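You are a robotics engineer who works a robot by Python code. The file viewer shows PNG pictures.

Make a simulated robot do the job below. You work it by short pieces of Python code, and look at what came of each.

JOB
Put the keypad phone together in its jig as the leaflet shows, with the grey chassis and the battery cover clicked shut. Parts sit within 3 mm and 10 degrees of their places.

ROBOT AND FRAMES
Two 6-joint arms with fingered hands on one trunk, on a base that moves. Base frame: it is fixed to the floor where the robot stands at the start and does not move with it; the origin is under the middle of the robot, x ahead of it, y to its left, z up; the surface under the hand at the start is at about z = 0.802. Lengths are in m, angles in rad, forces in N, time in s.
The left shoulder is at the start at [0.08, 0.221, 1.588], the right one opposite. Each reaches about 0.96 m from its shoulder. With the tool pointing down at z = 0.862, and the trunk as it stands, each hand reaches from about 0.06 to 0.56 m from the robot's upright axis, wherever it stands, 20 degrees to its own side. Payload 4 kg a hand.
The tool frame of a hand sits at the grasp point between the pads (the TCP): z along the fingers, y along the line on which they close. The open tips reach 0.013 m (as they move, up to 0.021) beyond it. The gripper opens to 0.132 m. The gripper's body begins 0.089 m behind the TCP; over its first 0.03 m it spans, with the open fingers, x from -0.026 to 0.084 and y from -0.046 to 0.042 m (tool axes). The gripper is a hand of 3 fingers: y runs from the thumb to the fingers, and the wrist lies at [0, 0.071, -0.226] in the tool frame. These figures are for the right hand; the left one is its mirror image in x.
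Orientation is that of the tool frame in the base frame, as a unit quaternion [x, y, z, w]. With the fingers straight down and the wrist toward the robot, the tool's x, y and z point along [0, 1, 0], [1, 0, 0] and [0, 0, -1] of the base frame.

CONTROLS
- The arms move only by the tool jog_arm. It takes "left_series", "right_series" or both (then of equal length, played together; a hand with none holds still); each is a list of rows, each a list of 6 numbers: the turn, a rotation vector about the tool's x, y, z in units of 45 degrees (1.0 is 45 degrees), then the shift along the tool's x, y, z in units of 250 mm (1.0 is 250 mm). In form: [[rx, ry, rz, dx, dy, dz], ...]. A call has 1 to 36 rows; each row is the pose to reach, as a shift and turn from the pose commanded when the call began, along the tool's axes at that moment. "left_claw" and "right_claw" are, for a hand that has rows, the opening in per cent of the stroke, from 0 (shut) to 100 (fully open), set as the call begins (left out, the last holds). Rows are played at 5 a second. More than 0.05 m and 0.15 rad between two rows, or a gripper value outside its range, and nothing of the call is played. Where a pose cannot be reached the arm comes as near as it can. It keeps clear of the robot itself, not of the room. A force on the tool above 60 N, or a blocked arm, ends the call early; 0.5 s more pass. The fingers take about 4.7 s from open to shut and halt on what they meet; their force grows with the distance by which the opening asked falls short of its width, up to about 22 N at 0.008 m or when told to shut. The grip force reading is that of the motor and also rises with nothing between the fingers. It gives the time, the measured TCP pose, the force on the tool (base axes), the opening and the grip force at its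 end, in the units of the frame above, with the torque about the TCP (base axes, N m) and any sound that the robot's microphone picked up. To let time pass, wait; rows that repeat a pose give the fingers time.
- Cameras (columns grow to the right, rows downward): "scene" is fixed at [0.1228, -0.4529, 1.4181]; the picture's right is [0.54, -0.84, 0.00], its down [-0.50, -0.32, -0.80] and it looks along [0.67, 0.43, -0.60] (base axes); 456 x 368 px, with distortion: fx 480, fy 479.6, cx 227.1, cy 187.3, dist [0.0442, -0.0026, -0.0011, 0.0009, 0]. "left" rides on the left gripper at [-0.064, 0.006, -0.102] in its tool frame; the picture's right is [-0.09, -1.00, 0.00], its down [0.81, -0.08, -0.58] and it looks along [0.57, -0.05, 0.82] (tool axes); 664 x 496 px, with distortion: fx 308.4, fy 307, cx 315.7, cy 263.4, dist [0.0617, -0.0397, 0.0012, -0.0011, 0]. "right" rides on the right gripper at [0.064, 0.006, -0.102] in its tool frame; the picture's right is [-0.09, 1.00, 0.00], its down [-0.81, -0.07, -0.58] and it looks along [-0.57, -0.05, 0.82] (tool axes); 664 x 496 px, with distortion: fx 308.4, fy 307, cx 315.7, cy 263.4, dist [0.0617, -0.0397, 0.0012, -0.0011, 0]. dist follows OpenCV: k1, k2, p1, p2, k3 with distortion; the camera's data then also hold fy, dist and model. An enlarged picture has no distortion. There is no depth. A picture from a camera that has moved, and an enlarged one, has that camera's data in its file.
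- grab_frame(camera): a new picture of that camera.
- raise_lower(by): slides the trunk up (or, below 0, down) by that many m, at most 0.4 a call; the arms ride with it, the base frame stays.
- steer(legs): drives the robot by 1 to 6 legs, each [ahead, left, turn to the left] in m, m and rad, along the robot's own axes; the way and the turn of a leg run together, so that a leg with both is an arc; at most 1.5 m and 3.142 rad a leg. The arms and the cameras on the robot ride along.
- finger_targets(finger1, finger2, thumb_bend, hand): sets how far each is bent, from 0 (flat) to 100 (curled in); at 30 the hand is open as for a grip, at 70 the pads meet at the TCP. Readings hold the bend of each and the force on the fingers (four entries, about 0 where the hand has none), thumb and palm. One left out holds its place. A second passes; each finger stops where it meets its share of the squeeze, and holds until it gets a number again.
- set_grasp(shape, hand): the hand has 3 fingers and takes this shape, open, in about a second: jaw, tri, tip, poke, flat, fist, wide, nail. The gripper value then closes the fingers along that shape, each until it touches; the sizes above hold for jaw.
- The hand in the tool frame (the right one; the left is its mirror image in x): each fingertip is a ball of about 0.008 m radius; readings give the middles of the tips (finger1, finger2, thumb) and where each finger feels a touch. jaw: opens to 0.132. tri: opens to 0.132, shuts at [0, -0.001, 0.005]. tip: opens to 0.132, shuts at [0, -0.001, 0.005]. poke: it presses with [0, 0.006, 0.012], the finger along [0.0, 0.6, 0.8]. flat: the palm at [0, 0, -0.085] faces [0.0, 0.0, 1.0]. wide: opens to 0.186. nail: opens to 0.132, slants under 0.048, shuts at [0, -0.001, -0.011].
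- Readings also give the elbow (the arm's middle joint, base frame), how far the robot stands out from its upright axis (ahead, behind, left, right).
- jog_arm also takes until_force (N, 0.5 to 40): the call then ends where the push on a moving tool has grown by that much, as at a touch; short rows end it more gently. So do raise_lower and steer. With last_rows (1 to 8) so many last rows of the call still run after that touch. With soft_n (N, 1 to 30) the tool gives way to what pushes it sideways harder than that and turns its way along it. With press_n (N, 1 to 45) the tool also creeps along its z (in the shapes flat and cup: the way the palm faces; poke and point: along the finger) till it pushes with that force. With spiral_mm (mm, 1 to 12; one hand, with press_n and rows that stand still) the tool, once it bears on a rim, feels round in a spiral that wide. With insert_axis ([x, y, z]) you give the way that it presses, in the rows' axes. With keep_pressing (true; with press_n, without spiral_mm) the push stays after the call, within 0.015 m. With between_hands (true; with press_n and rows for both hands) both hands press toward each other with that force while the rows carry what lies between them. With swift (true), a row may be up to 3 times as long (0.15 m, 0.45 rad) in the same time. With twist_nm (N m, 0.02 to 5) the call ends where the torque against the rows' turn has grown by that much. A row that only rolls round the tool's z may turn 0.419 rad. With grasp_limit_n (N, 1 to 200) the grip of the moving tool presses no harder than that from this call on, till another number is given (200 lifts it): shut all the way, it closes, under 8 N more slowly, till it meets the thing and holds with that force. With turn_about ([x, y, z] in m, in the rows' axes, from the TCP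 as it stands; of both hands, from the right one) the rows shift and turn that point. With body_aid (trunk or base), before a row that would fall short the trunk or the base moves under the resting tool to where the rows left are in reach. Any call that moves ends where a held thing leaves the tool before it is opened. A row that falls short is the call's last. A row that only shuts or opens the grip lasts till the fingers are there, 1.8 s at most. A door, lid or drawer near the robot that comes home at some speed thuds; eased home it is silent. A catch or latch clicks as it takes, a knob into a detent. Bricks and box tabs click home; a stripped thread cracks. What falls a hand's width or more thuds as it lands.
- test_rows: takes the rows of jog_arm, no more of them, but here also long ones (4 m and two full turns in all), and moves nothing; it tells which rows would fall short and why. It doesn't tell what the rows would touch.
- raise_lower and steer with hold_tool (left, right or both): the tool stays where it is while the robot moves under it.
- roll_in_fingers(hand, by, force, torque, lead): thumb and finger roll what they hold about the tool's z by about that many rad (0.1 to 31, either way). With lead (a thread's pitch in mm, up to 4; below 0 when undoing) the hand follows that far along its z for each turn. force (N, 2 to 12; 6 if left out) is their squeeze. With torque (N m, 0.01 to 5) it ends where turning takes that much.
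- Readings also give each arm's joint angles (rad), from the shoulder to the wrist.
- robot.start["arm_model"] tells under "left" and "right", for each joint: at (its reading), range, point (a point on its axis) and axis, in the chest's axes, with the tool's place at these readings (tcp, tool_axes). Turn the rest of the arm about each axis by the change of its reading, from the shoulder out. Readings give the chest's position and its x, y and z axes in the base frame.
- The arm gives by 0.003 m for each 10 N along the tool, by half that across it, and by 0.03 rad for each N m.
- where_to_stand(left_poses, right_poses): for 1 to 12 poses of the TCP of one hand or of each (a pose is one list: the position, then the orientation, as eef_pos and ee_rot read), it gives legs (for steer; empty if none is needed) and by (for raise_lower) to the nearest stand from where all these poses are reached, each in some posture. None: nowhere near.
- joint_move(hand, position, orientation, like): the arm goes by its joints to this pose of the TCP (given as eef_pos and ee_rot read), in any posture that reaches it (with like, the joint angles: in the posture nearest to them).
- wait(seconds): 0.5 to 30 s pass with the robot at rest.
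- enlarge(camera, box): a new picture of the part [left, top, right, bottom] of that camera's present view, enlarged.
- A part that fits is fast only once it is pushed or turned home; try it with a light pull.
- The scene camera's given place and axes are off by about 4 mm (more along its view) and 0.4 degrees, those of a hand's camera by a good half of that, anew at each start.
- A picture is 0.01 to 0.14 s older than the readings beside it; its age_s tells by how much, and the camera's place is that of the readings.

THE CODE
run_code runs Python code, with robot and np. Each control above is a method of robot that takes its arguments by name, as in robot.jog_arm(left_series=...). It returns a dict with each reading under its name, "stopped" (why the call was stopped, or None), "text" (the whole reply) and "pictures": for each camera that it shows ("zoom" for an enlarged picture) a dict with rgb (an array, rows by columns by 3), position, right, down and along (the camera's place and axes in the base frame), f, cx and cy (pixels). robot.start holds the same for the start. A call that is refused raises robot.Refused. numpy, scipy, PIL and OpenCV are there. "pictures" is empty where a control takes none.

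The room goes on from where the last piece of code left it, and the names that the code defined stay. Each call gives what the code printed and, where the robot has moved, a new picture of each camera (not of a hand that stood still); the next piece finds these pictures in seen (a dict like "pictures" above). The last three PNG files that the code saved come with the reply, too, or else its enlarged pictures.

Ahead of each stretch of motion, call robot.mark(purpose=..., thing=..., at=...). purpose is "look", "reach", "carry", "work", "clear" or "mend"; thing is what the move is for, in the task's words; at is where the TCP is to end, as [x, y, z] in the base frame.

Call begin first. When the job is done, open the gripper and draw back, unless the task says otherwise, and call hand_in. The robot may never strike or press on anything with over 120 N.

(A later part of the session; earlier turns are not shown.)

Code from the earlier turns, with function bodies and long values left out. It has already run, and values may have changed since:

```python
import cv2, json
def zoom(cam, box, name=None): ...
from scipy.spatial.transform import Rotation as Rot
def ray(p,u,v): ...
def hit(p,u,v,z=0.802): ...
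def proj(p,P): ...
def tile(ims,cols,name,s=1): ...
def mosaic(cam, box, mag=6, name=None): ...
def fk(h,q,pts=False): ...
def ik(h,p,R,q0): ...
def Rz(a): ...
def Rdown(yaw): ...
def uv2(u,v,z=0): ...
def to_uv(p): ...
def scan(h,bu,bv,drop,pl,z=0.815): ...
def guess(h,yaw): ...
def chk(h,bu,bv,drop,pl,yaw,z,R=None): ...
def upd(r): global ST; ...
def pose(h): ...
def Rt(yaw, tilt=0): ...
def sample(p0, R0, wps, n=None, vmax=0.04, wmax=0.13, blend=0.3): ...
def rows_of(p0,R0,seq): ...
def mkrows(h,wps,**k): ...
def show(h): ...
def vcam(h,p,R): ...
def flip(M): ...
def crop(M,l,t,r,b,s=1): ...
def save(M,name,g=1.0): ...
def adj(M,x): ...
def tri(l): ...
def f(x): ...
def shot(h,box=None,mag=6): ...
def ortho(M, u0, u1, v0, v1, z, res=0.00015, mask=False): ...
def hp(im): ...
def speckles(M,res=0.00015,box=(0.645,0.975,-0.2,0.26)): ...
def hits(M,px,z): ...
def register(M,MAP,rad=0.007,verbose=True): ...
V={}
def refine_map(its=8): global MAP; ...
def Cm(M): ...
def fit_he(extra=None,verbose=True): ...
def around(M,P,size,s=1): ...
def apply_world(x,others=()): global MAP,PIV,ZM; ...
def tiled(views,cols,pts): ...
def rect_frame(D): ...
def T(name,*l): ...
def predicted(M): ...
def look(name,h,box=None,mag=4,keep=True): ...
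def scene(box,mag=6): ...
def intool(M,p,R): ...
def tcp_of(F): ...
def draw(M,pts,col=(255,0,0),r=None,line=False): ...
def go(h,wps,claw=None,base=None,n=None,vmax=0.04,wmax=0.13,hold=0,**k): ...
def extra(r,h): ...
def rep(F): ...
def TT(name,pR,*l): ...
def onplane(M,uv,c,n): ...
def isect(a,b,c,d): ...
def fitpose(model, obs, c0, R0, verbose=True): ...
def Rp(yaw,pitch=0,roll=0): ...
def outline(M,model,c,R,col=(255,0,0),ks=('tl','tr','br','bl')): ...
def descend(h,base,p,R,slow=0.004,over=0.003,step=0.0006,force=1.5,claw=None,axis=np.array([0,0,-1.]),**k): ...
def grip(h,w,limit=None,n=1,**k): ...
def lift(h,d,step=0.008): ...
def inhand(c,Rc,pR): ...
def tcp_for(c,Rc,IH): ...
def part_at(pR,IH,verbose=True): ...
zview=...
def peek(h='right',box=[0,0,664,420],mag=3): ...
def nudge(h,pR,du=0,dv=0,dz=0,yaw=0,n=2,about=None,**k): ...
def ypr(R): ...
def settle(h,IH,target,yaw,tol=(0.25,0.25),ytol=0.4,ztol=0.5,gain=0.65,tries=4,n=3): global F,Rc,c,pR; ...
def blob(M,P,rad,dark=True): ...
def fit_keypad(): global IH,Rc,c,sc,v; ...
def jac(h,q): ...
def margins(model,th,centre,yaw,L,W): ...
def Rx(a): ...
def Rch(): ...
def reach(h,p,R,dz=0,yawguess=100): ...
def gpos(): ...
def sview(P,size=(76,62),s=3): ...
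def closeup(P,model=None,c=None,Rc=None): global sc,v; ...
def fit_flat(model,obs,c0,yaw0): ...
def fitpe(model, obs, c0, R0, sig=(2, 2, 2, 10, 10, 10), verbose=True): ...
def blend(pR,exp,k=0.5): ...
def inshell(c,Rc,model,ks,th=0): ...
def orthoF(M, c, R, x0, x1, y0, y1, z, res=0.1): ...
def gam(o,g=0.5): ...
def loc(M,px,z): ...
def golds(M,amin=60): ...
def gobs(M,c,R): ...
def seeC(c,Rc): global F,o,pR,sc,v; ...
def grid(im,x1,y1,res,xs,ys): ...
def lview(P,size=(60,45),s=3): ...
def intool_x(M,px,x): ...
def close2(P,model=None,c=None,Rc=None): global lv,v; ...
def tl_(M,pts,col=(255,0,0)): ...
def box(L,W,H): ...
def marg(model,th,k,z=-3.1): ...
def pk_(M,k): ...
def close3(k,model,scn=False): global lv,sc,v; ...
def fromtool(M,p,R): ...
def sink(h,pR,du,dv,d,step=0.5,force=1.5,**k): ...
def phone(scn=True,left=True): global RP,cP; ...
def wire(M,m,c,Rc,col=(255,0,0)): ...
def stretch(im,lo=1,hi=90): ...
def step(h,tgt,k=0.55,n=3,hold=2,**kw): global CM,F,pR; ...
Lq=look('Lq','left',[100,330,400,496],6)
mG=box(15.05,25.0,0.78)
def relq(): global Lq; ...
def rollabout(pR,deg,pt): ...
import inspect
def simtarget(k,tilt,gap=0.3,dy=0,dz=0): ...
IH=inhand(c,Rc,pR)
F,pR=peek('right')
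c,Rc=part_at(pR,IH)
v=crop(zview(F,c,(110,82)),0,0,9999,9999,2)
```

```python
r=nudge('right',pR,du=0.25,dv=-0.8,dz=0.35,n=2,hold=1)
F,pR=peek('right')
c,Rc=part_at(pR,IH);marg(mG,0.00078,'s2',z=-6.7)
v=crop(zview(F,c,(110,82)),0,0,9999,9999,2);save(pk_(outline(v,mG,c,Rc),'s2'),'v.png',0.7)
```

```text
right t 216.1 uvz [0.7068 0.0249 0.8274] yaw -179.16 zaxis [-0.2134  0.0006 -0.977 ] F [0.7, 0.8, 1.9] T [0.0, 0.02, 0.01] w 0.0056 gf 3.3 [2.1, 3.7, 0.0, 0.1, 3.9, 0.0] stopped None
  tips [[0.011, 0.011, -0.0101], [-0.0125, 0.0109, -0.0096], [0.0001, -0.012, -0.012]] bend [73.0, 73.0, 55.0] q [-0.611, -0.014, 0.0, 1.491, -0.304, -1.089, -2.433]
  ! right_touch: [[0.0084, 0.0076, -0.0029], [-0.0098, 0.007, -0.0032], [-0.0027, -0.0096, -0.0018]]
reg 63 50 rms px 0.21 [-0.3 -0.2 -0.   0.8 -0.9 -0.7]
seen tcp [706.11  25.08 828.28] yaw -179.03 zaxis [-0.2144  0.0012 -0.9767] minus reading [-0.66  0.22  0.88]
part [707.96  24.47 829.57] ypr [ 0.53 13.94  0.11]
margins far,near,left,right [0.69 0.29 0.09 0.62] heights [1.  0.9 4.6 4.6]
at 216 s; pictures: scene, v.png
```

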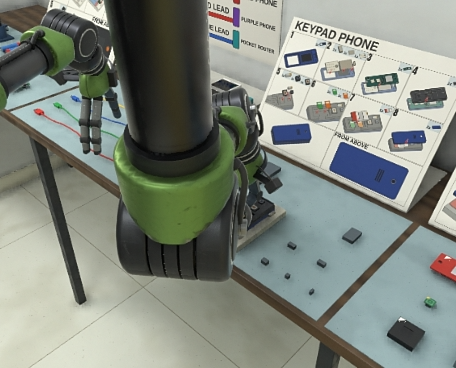

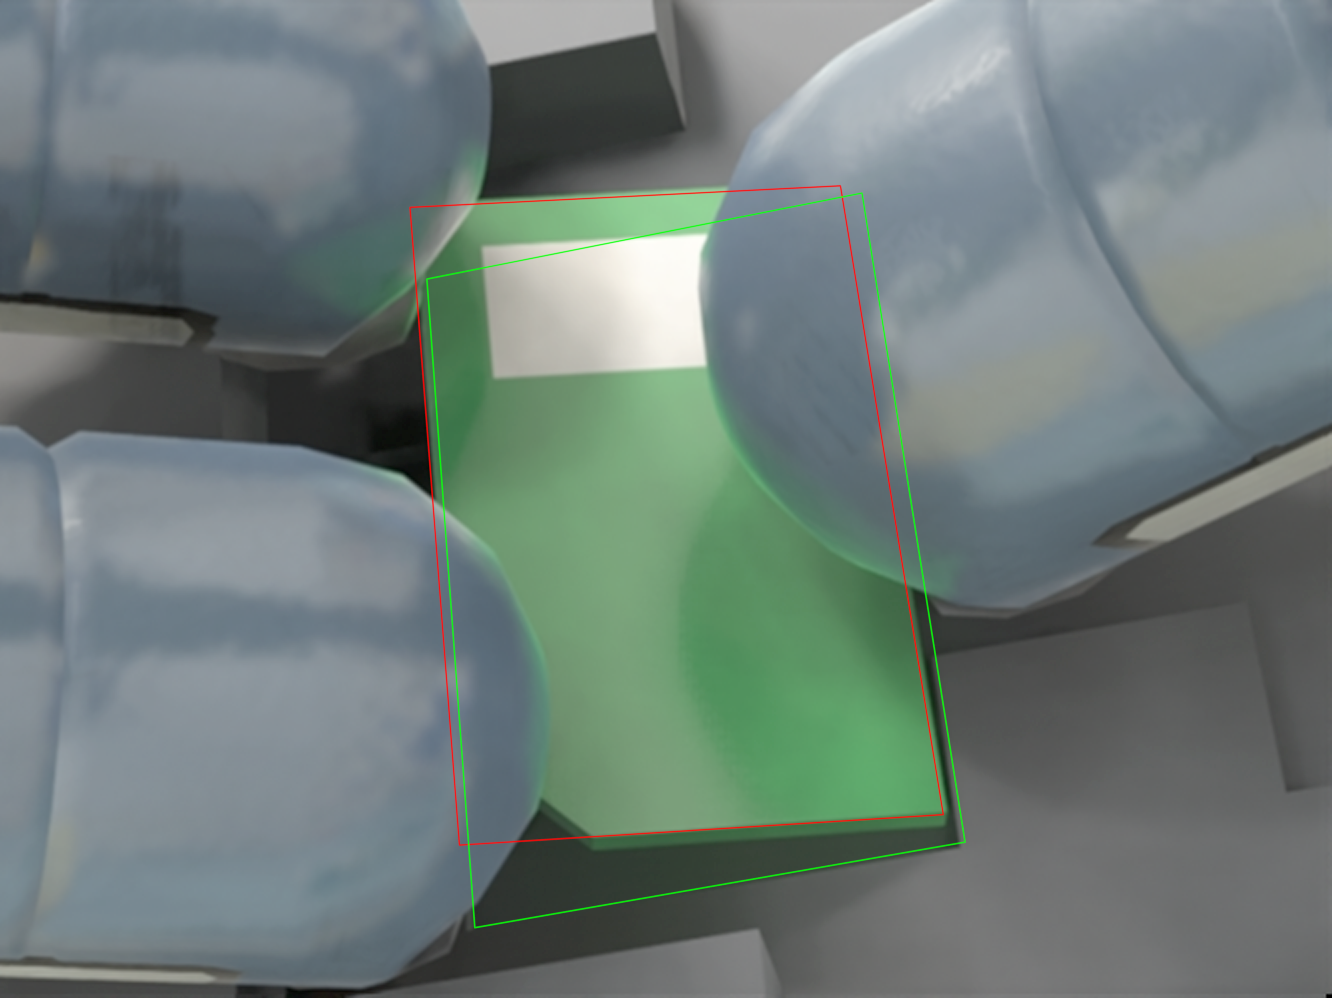

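```python
r=grip('right',0.0125,n=4)
F,pR=peek('right')
v=crop(zview(F,c,(110,82)),0,0,9999,9999,2);save(pk_(v,'s2'),'v.png',0.7)
```

```text
right t 217.7 uvz [0.7065 0.0239 0.827 ] yaw -179.07 zaxis [-0.2133  0.0005 -0.977 ] F [1.3, -0.2, 2.7] T [-0.02, 0.04, -0.02] w 0.0119 gf 0.0 [1.0, 0.8, 0.0, 0.0, 0.0, 0.0] stopped None
  tips [[0.0119, 0.0143, -0.0093], [-0.0121, 0.0134, -0.0098], [0.0005, -0.0145, -0.0121]] bend [71.0, 71.0, 53.0] q [-0.609, -0.014, 0.0, 1.489, -0.304, -1.089, -2.435]
  ! left_mean force: [0.07, 0.02, -0.14]
  ! right_mean force: [0.92, 0.32, 1.62]
  ! right_touch: [[0.0121, 0.0132, -0.0037], [-0.0116, 0.0122, -0.0034], -]
reg 62 52 rms px 0.21 [-0.7  0.1  0.5 -0.5  0.6  2. ]
seen tcp [706.49  24.34 827.97] yaw -179.02 zaxis [-0.2148  0.0008 -0.9767] minus reading [-0.05  0.44  0.97]
at 218 s; pictures: scene, right, v.png
```

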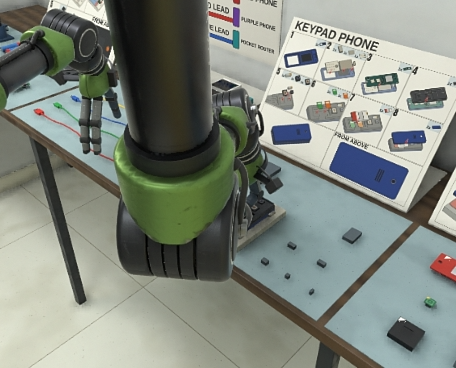

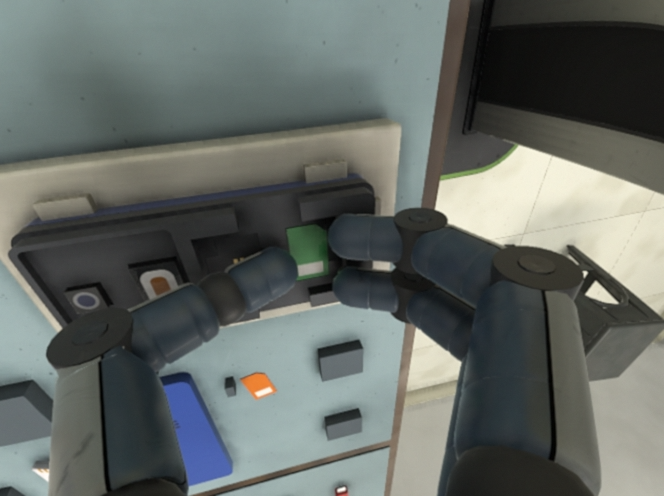

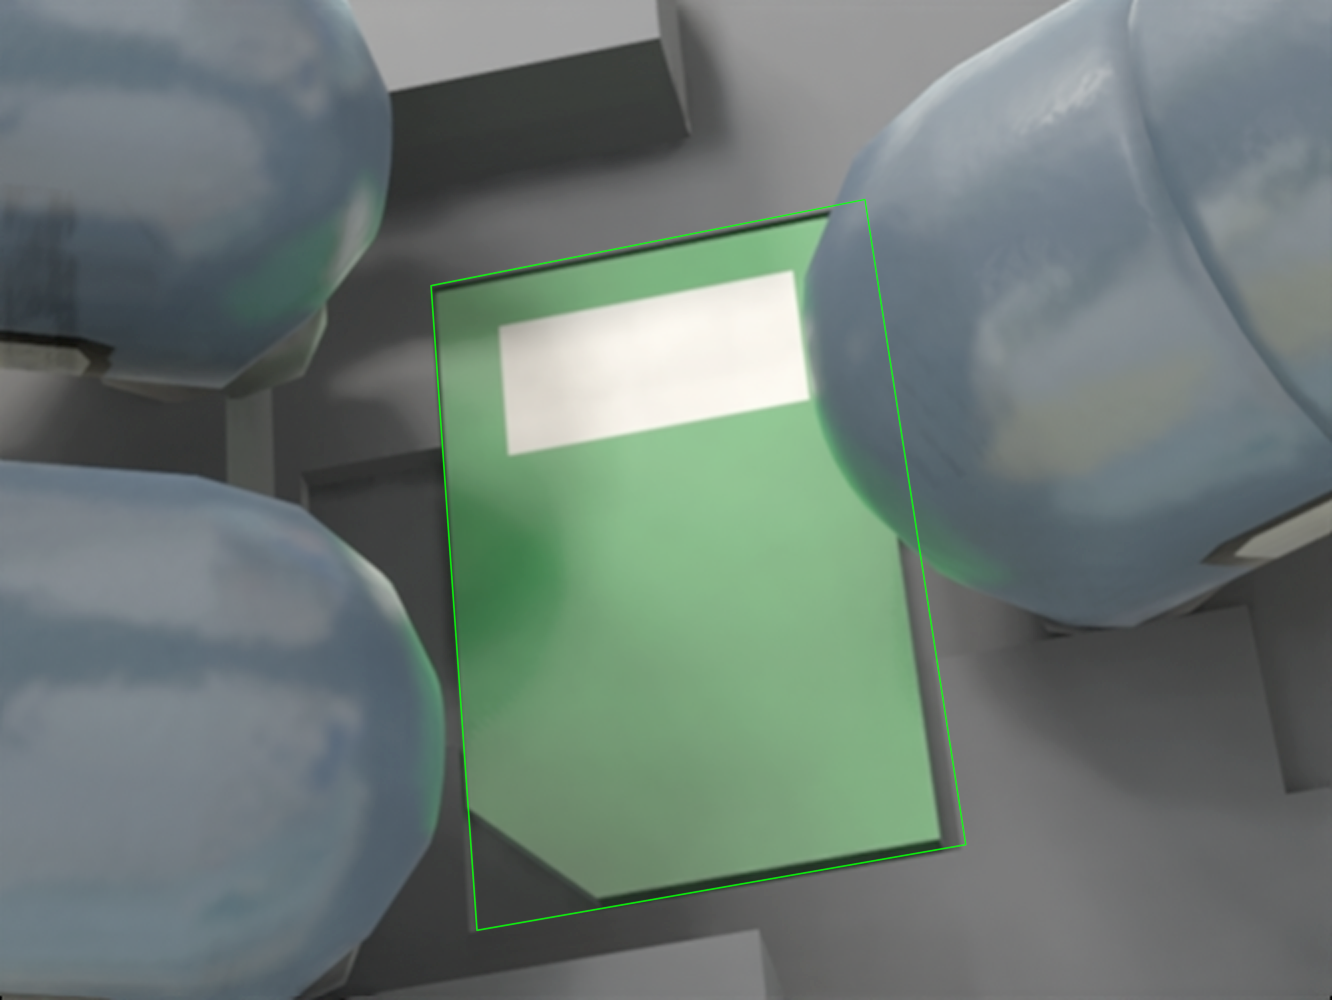

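```python
cs,Rs=simtarget('s2',0)
c,Rc=fitpe(mG,[('wbl',v,(499,326)),('wbr',v,(508,455)),('wtl',v,(793,270)),('wtr',v,(809,399)),('c1',v,(470,809)),('c2',v,(597,898)),('tr',v,(940,838))],cs,Rs,sig=(1,1,0.5,5,5,5));marg(mG,0.00078,'s2',z=-6.7)
cGreen,RGreen=c,Rc
PO=uv2(0.7455,0.134,0.8028)
vo=crop(zview(F,PO+uv2(-0.015,0,0),(200,110),mag=6),0,0,9999,9999,1.2);save(vo,'v.png',0.8)
lo=around(zview(Lq,PO,(200,140)),PO,(1200,840),1);save(lo,'l.png',0.8)
```

```text
fit [707.56  24.4  826.66] ypr [-0.06 -0.17  0.17] rms 0.8 max 1.6
margins far,near,left,right [ 0.69 -0.13  0.17  0.57] heights [-0.1 -0.2 -0.2 -0.2]
at 218 s; pictures: v.png, l.png
```

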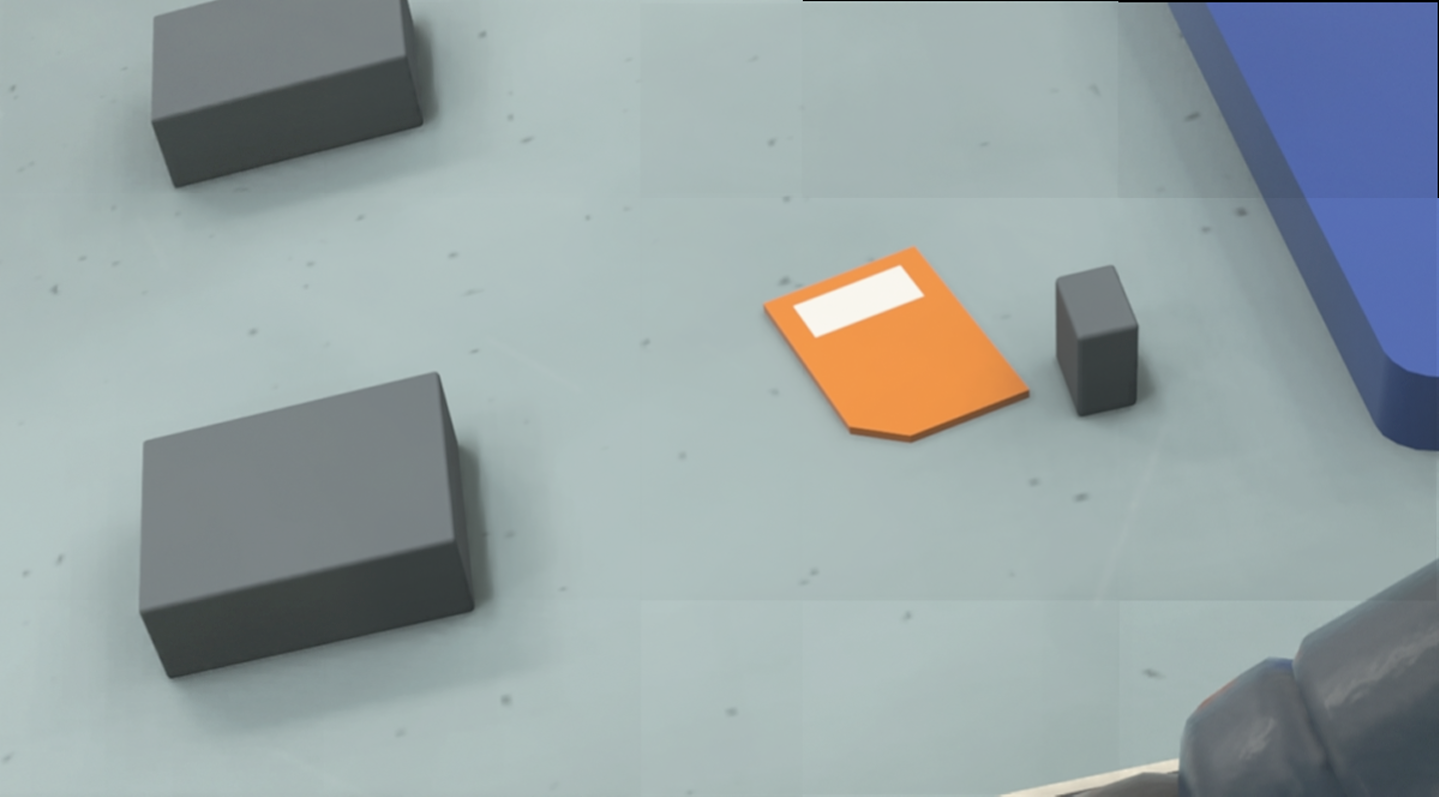

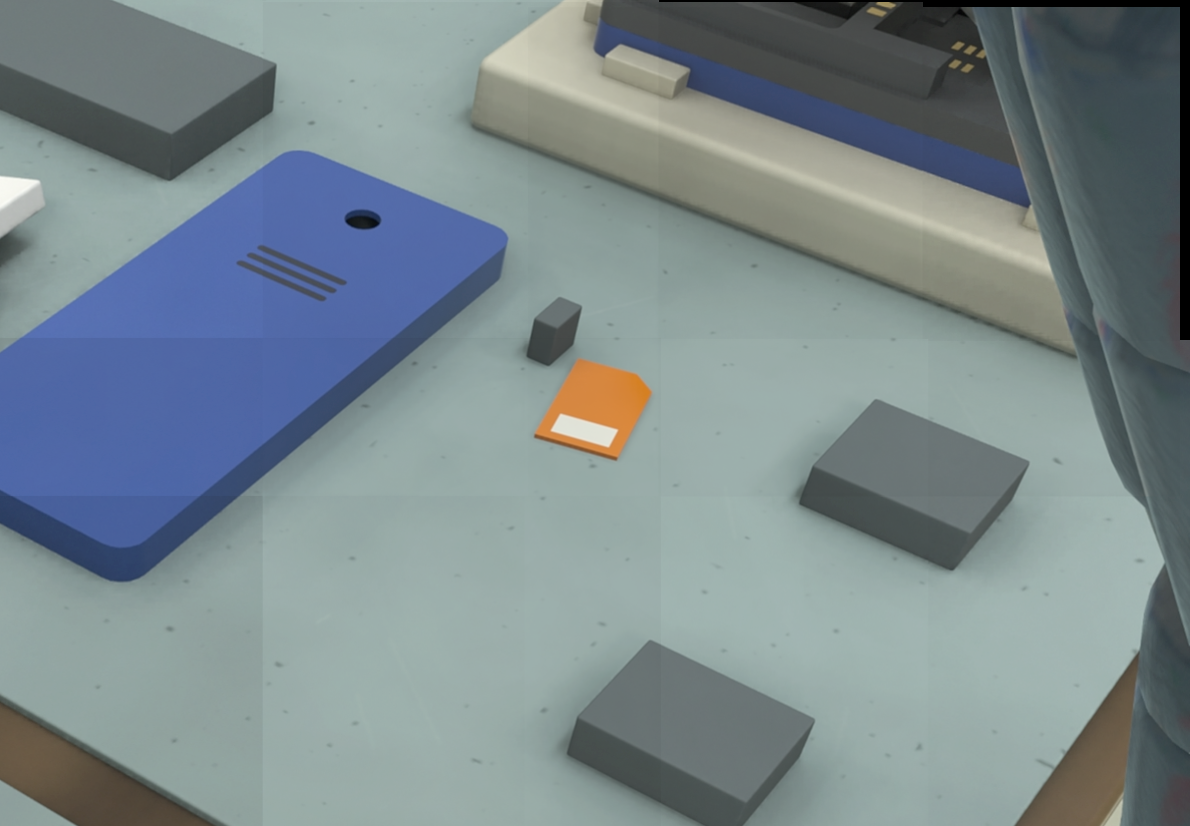

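```python
ob=[('bl',vo,(763,304)),('tl',vo,(914,247)),('tr',vo,(1029,391)),('c2',vo,(911,435)),('c1',vo,(850,427)),('wbl',vo,(793,306)),('wtl',vo,(901,265)),('wtr',vo,(924,295)),('wbr',vo,(815,337)),
('tl',lo,(535,435)),('bl',lo,(618,456)),('c1',lo,(652,392)),('c2',lo,(638,374)),('tr',lo,(579,359))]
cO,RO=fitpe(mG,ob,PO,Rp(12.5),sig=(5,5,1,1,1,10))
def inO(P): return (RO.T@(P-cO)*1000).round(1)
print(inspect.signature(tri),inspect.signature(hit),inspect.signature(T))
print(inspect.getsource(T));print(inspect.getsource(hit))
```

```text
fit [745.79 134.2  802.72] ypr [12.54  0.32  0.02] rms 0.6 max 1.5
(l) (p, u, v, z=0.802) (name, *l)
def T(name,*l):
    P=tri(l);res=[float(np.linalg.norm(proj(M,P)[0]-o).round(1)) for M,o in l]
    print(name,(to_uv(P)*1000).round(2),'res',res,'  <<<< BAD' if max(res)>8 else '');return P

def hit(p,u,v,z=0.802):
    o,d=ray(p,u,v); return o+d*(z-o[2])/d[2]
at 218 s; pictures: none, as the robot has not moved
```

```python
SB=[T('sb near-left',(vo,(1056,278)),(lo,(556,328))),T('sb far-left',(vo,(1114,265)),(lo,(534,320))),T('sb far-right',(vo,(1138,324)),(lo,(560,297))),T('sb near-right',(vo,(1079,337)),(lo,(582,305)))]
for P in SB:print(inO(P))
BB=[T('bb far-left',(vo,(438,372)),(lo,(813,465))),T('bb far-right',(vo,(453,541)),(lo,(876,399))),T('bb near-right',(vo,(140,611)),(lo,(1029,462))),T('bb near-left',(vo,(144,440)),(lo,(970,533)))]
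for P in BB:print(inO(P))
for q in [(1377,420),(1170,5)]: print('cover',inO(hit(vo,*q)))
lh=around(zview(Lq,pR[0]+uv2(0.02,0,0.015),(100,80)),pR[0]+uv2(0.02,0,0.015),(600,480),2);save(lh,'l.png',0.7)
print([k for k in V.keys()][-30:])
```

```text
sb near-left [759.38 128.36 809.72] res [2.2, 1.0] 
sb far-left [764.07 128.33 809.57] res [0.3, 0.1] 
sb far-right [763.94 119.48 809.8 ] res [0.2, 0.1] 
sb near-right [759.26 119.5  809.94] res [1.8, 0.7] 
[12.  -8.6  7.1]
[16.5 -9.7  6.9]
[ 14.5 -18.3   7.2]
[  9.9 -17.3   7.3]
bb far-left [705.82 135.84 809.78] res [1.1, 0.6] 
bb far-right [705.54 112.22 809.74] res [1.4, 0.7] 
bb near-right [678.02 112.51 809.74] res [1.4, 0.8] 
bb near-left [678.14 136.23 809.81] res [1.1, 0.6] 
[-38.7  10.3   6.8]
[-44.1 -12.7   6.8]
[-70.9  -6.5   6.6]
[-65.6  16.7   6.7]
cover [ 29.6 -30.7  -0.6]
cover [44.4 35.3 -0.5]
['Rv84', 'Rv85', 'Rv86', 'Rv87', 'Rv88', 'Rv89', 'Rv90', 'Rv91', 'Rc6', 'Rv92', 'Rv93', 'Rv94', 'Rv95', 'Rv96', 'Rv97', 'Rv98', 'Rv99', 'Rv100', 'Rv101', 'Rv102', 'Rv103', 'Rv104', 'Rv105', 'Rv106', 'Rv107', 'Rv108', 'Rv109', 'Rv110', 'Rv111', 'Rv112']
at 218 s; pictures: l.png
```

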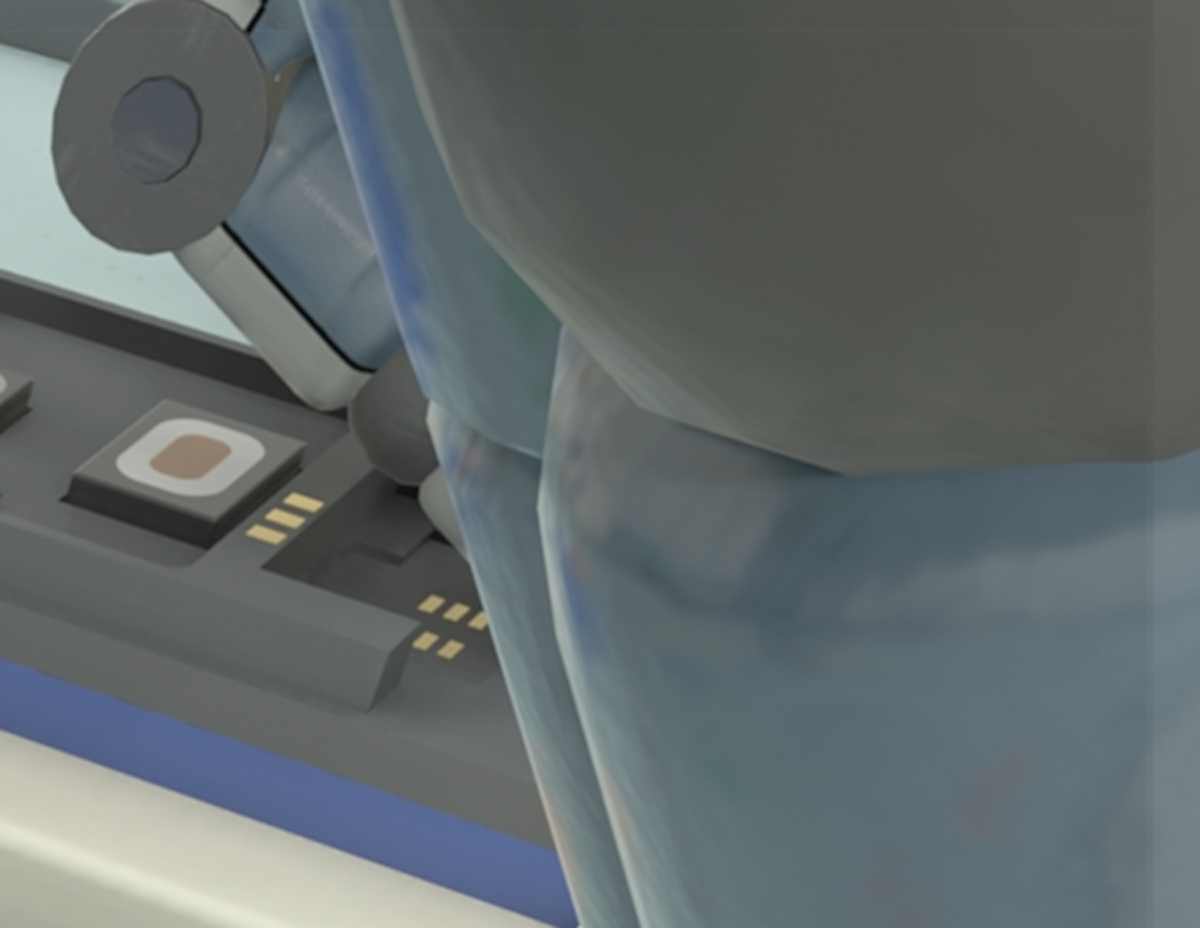

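```python
Ft=intool(F,*pR)
Zk=zview(F,pR[0]+pR[1]@np.array([0.012,0.022,-0.012]),(150,110));Zk=crop(Zk,0,0,9999,9999,1.5);save(Zk,'v.png',0.6)
Pold=uv2(0.9246,0.00335,0.8131)+[0,0,0.003]
lold=lview(Pold)
cold,Rold=uv2(0.92485,0.00351,0.81279),Rp(1.32,0.23,-0.1)
print(proj(lold,[cold+Rold@mG[k] for k in ('tl','tr','br','bl')]))
for yy in (19,20,21,22):
    for q in [(782,400),(793,526),(775,277)]:
        o,d=ray(lold,*q);o=Rold.T@(o-cold);d=Rold.T@d;print(yy,q,((o+d*(yy/1000-o[1])/d[1])*1000).round(1),end=' ')
    print()
```

```text
[[366.6016 407.2481]
 [547.6807 300.4753]
 [702.0631 347.2138]
 [522.7707 456.5   ]]
19 (782, 400) [-34.7  19.   12.1] 19 (793, 526) [-36.6  19.    4.1] 19 (775, 277) [-33.2  19.   19.7] 
20 (782, 400) [-35.3  20.   12.5] 20 (793, 526) [-37.2  20.    4.6] 20 (775, 277) [-33.9  20.   20.2] 
21 (782, 400) [-35.9  21.   13. ] 21 (793, 526) [-37.8  21.    5. ] 21 (775, 277) [-34.5  21.   20.6] 
22 (782, 400) [-36.5  22.   13.4] 22 (793, 526) [-38.4  22.    5.5] 22 (775, 277) [-35.1  22.   21. ]
at 218 s; pictures: v.png
```

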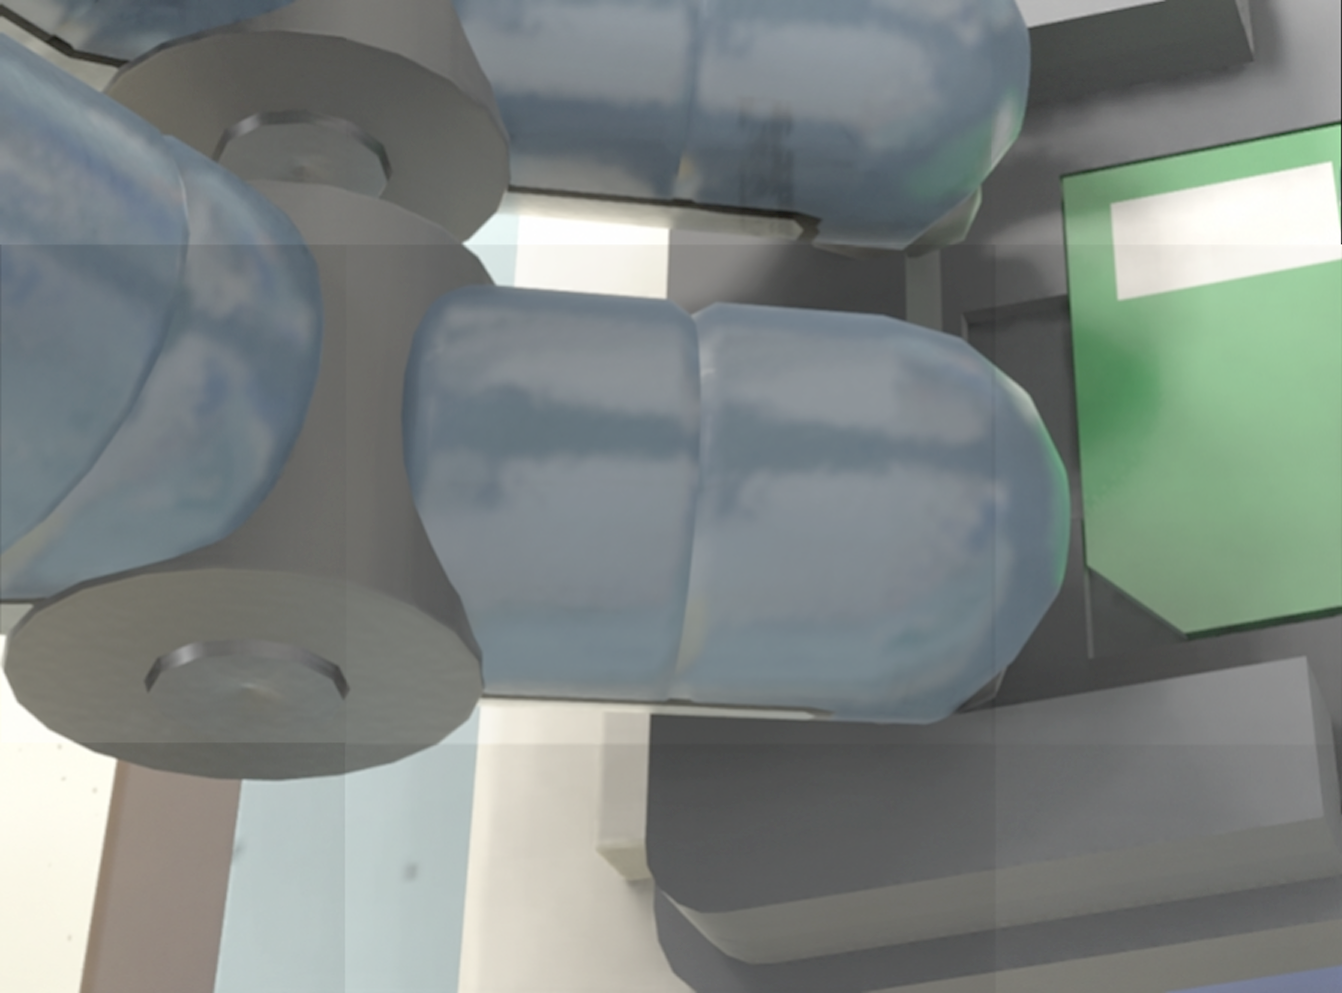

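```python
def onx(M,q,x):
    o,d=ray(M,*q);return ((o+d*(x/1000-o[0])/d[0])*1000).round(1)
Zt=intool(Zk,*pR)
print(onx(Zt,(246,678),20.5),onx(Zt,(302,168),-3.9),onx(Zt,(5,665),20.5),onx(Zt,(483,685),20.5))
ims=[]
ks=['Rv%d'%i for i in range(30,113,3)]
for k in ks:
    if k in V:
        im=cv2.resize(V[k]['rgb'],(332,210));im=(255*(im/255.)**0.6).astype(np.uint8);cv2.putText(im,k,(5,20),0,0.6,(255,0,0),2);ims.append(im)
while len(ims)%5: ims.append(np.zeros_like(ims[0]))
save(np.vstack([np.hstack(ims[i:i+5]) for i in range(0,len(ims),5)]),'v.png')
for yw in (0,12.5):
    print(reach('right',cO,Rt(yw),0,0))
```

```text
[ 20.5  35.8 -16. ] [ -3.9  36.6 -13.4] [ 20.5  43.2 -18.3] [ 20.5  28.  -14. ]
(array([-0.63,  0.75,  0.21,  0.4 , -1.54,  0.52]), np.float64(4.3))
(array([-0.65,  0.75,  0.21,  0.29, -1.59,  0.37]), np.float64(9.2))
at 218 s; pictures: v.png
```

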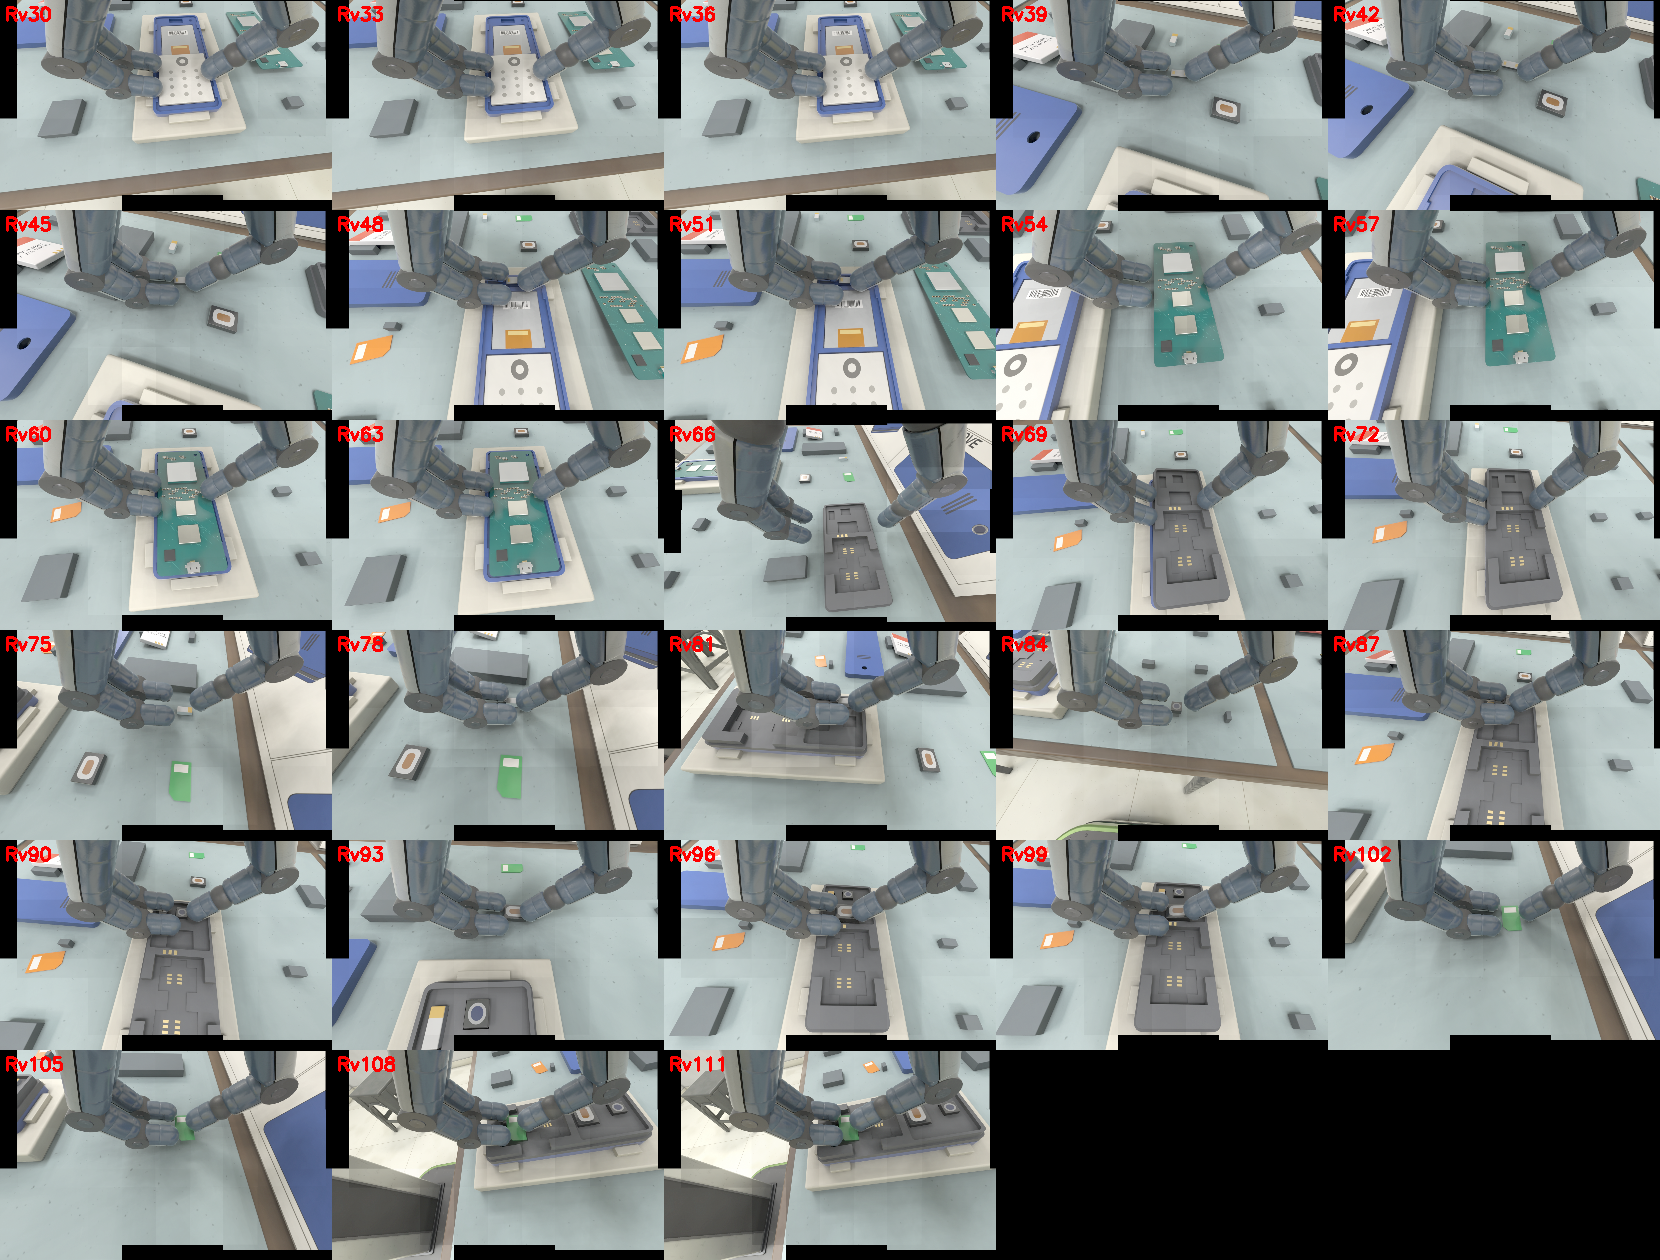

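```python
ims=[];CR={}
for k in ['Rv111','Rv102','Rv60','Rv54']:
    M=dict(Ft);M['rgb']=V[k]['rgb'];C=crop(M,600,330,1100,630,1.6);CR[k]=C
    im=(255*(C['rgb']/255.)**0.5).astype(np.uint8).copy();cv2.putText(im,k,(5,20),0,0.6,(255,0,0),2);ims.append(im)
print(ims[0].shape)
save(np.vstack([np.hstack(ims[:2]),np.hstack(ims[2:])]),'v.png')
```

```text
(480, 800, 3)
at 218 s; pictures: v.png
```

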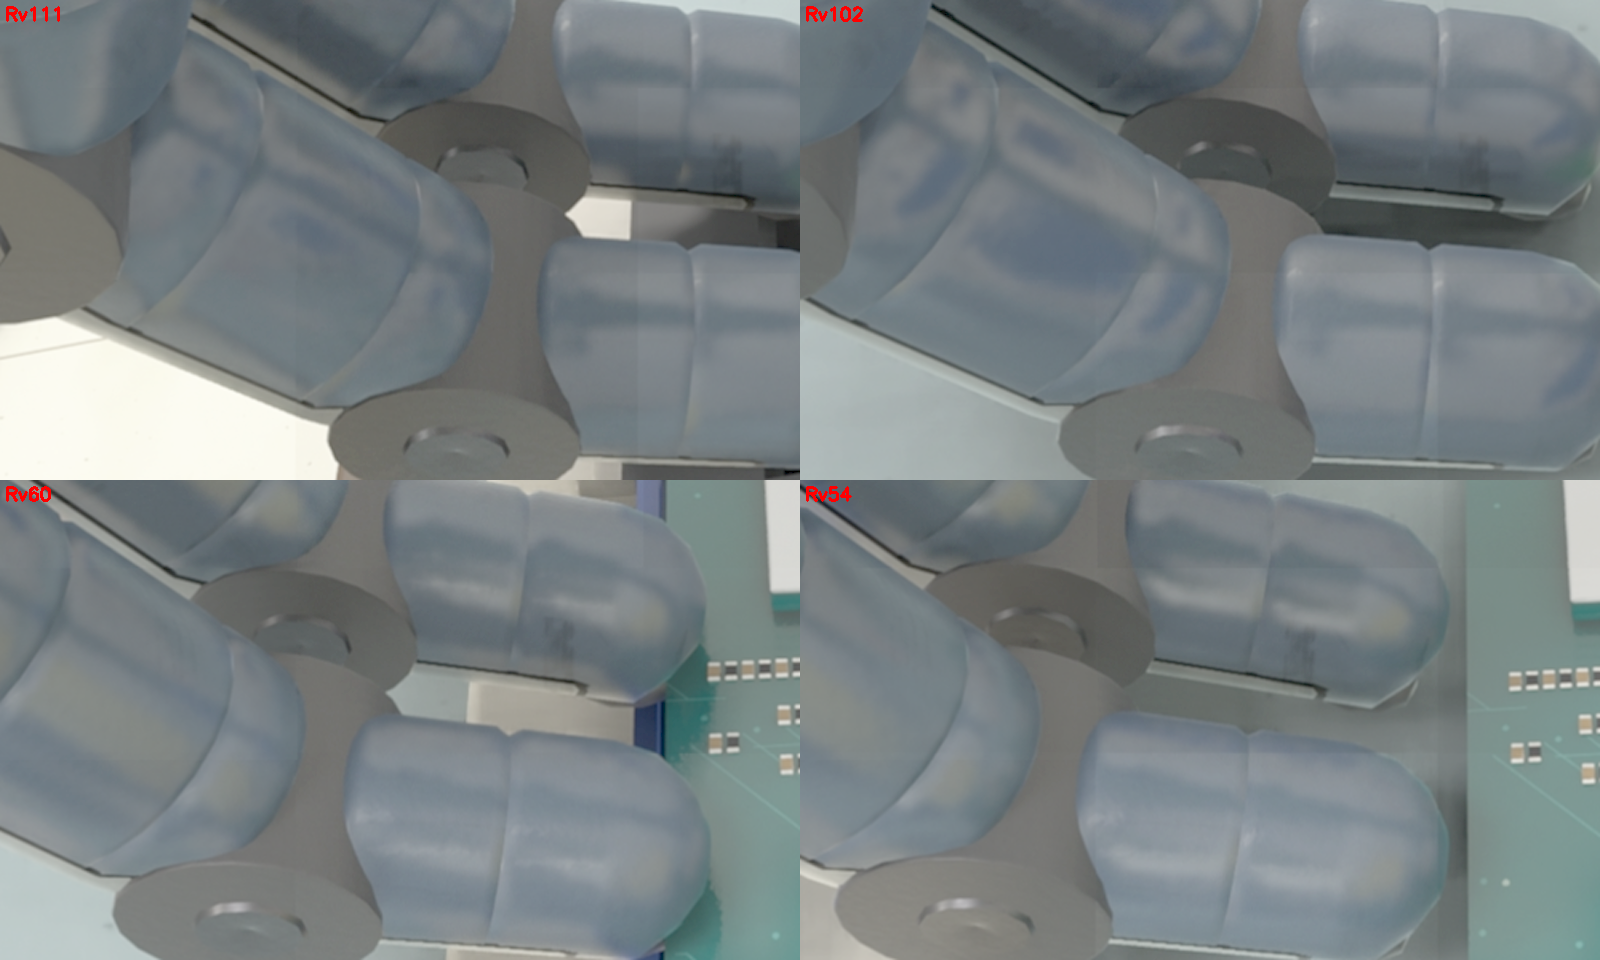

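```python
for k,q1,q2 in [('Rv111',(456,449),(481,170)),('Rv102',(389,447),(424,167)),('Rv60',(251,442),(302,160)),('Rv54',(176,440),(237,153))]:
    print(k,onx(CR[k],q1,21.5),onx(CR[k],q2,-2.7))
```

```text
Rv111 [ 21.5  31.8 -16.8] [ -2.7  32.3 -14.7]
Rv102 [ 21.5  35.8 -17.8] [ -2.7  36.3 -15.5]
Rv60 [ 21.5  43.6 -19.9] [ -2.7  44.5 -17.3]
Rv54 [ 21.5  47.7 -20.9] [ -2.7  48.7 -18.6]
at 218 s; pictures: none, as the robot has not moved
```

```python
RO=Rp(ypr(RO)[0]);cO[2]=0.80278
RgO=Rt(180+ypr(RO)[0])@Rx(2.2)
gpO=np.array([0.0023,-0.0015+0.0027,-0.002])
pgO=cO-RgO@gpO;print(to_uv(pgO)*1000,reach('right',pgO,RgO,0,190))
robot.mark(purpose='reach',thing='orange SIM card',at=list(map(float,pgO)))
up=pR[0]+uv2(0.002,0,0.014)
Rm=Rot.from_matrix(np.stack([pR[1],RgO])).mean().as_matrix()
wps=[(up,pR[1],0.008),(uv2(0.728,0.075,0.852),Rm,0.03),(pgO+uv2(0,-0.004,0.03),RgO,0.025),(pgO+[0,0,0.009],RgO,0.01)]
rows=rows_of(*pR,sample(*pR,wps));print(len(rows));tx=robot.test_rows(right_series=rows)['text'];print(tx)
for p_,R_ in sample(*pR,wps): print((to_uv(p_)*1000).round(1))
```

```text
[746.5405 136.7221 800.8275] (array([-0.81,  0.18,  1.14, -0.59, -0.77, -2.21]), np.float64(0.0))
11
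every row is in reach
right fingertips at the last pose, as now bent (base frame): [[0.746, -0.012, 0.819], [0.745, 0.012, 0.819], [0.774, 0.001, 0.822]]
[706.8  24.3 830.4]
[707.6  24.6 835.3]
[711.5  32.8 841.8]
[719.1  51.9 847.3]
[727.9  75.8 848.2]
[735.3  97.7 843.7]
[741.7 117.6 836. ]
[745.5 130.4 827.8]
[746.5 135.  818.9]
[746.5 136.1 812.9]
[746.5 136.7 809.8]
at 218 s; pictures: scene
```

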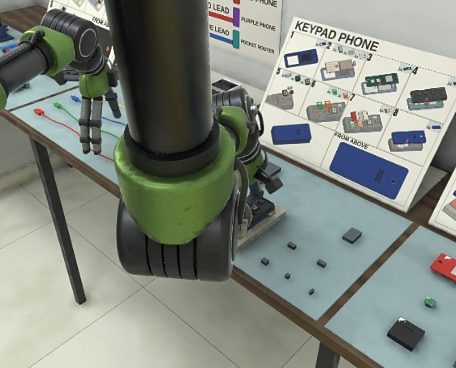

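```python
wps[0]=(pR[0]+uv2(0.002,0,0.017),pR[1],0.008)
r=go('right',wps,base=pR,n=13)
F,pR=peek('right');tg=(pgO+[0,0,0.009],RgO);print('err',(to_uv(pR[0]-tg[0])*1000).round(2));CM=blend(pR,tg,0.3)
relq()
close2(cO,mG,cO,RO)
print('SIM in tool',(pR[1].T@(cO+[0,0,pR[0][2]-pgO[2]]-pR[0])*1000).round(2))
```

```text
right t 220.7 uvz [0.746  0.1375 0.8083] yaw -167.94 zaxis [ 0.0411  0.011  -0.9991] F [0.5, -0.3, -0.7] T [0.0, -0.01, -0.02] w 0.0132 gf 0.1 [0.0, 0.0, 0.0, 0.0, 0.1, 0.1] stopped None
  tips [[0.0122, 0.0148, -0.0107], [-0.0122, 0.0139, -0.0109], [-0.0003, -0.0164, -0.0122]] bend [71.0, 72.0, 52.0] q [-0.82, 0.162, 0.0, 1.182, -0.588, -0.799, -2.213]
reg 83 71 rms px 0.24 [-0.6 -0.7  0.1 -1.1 -1.8  1.2]
seen tcp [746.64 136.75 809.15] yaw -167.78 zaxis [ 0.0415  0.0088 -0.9991] minus reading [ 0.6  -0.74  0.85]
err [ 0.1   0.03 -0.68]
reg 164 142 rms px 0.20 [ 0.1 -1.2  0.8  0.1  0.5  1.9]
SIM in tool [ 2.31  1.28 -2.01]
at 221 s; pictures: scene, right, v.png, l.png
```

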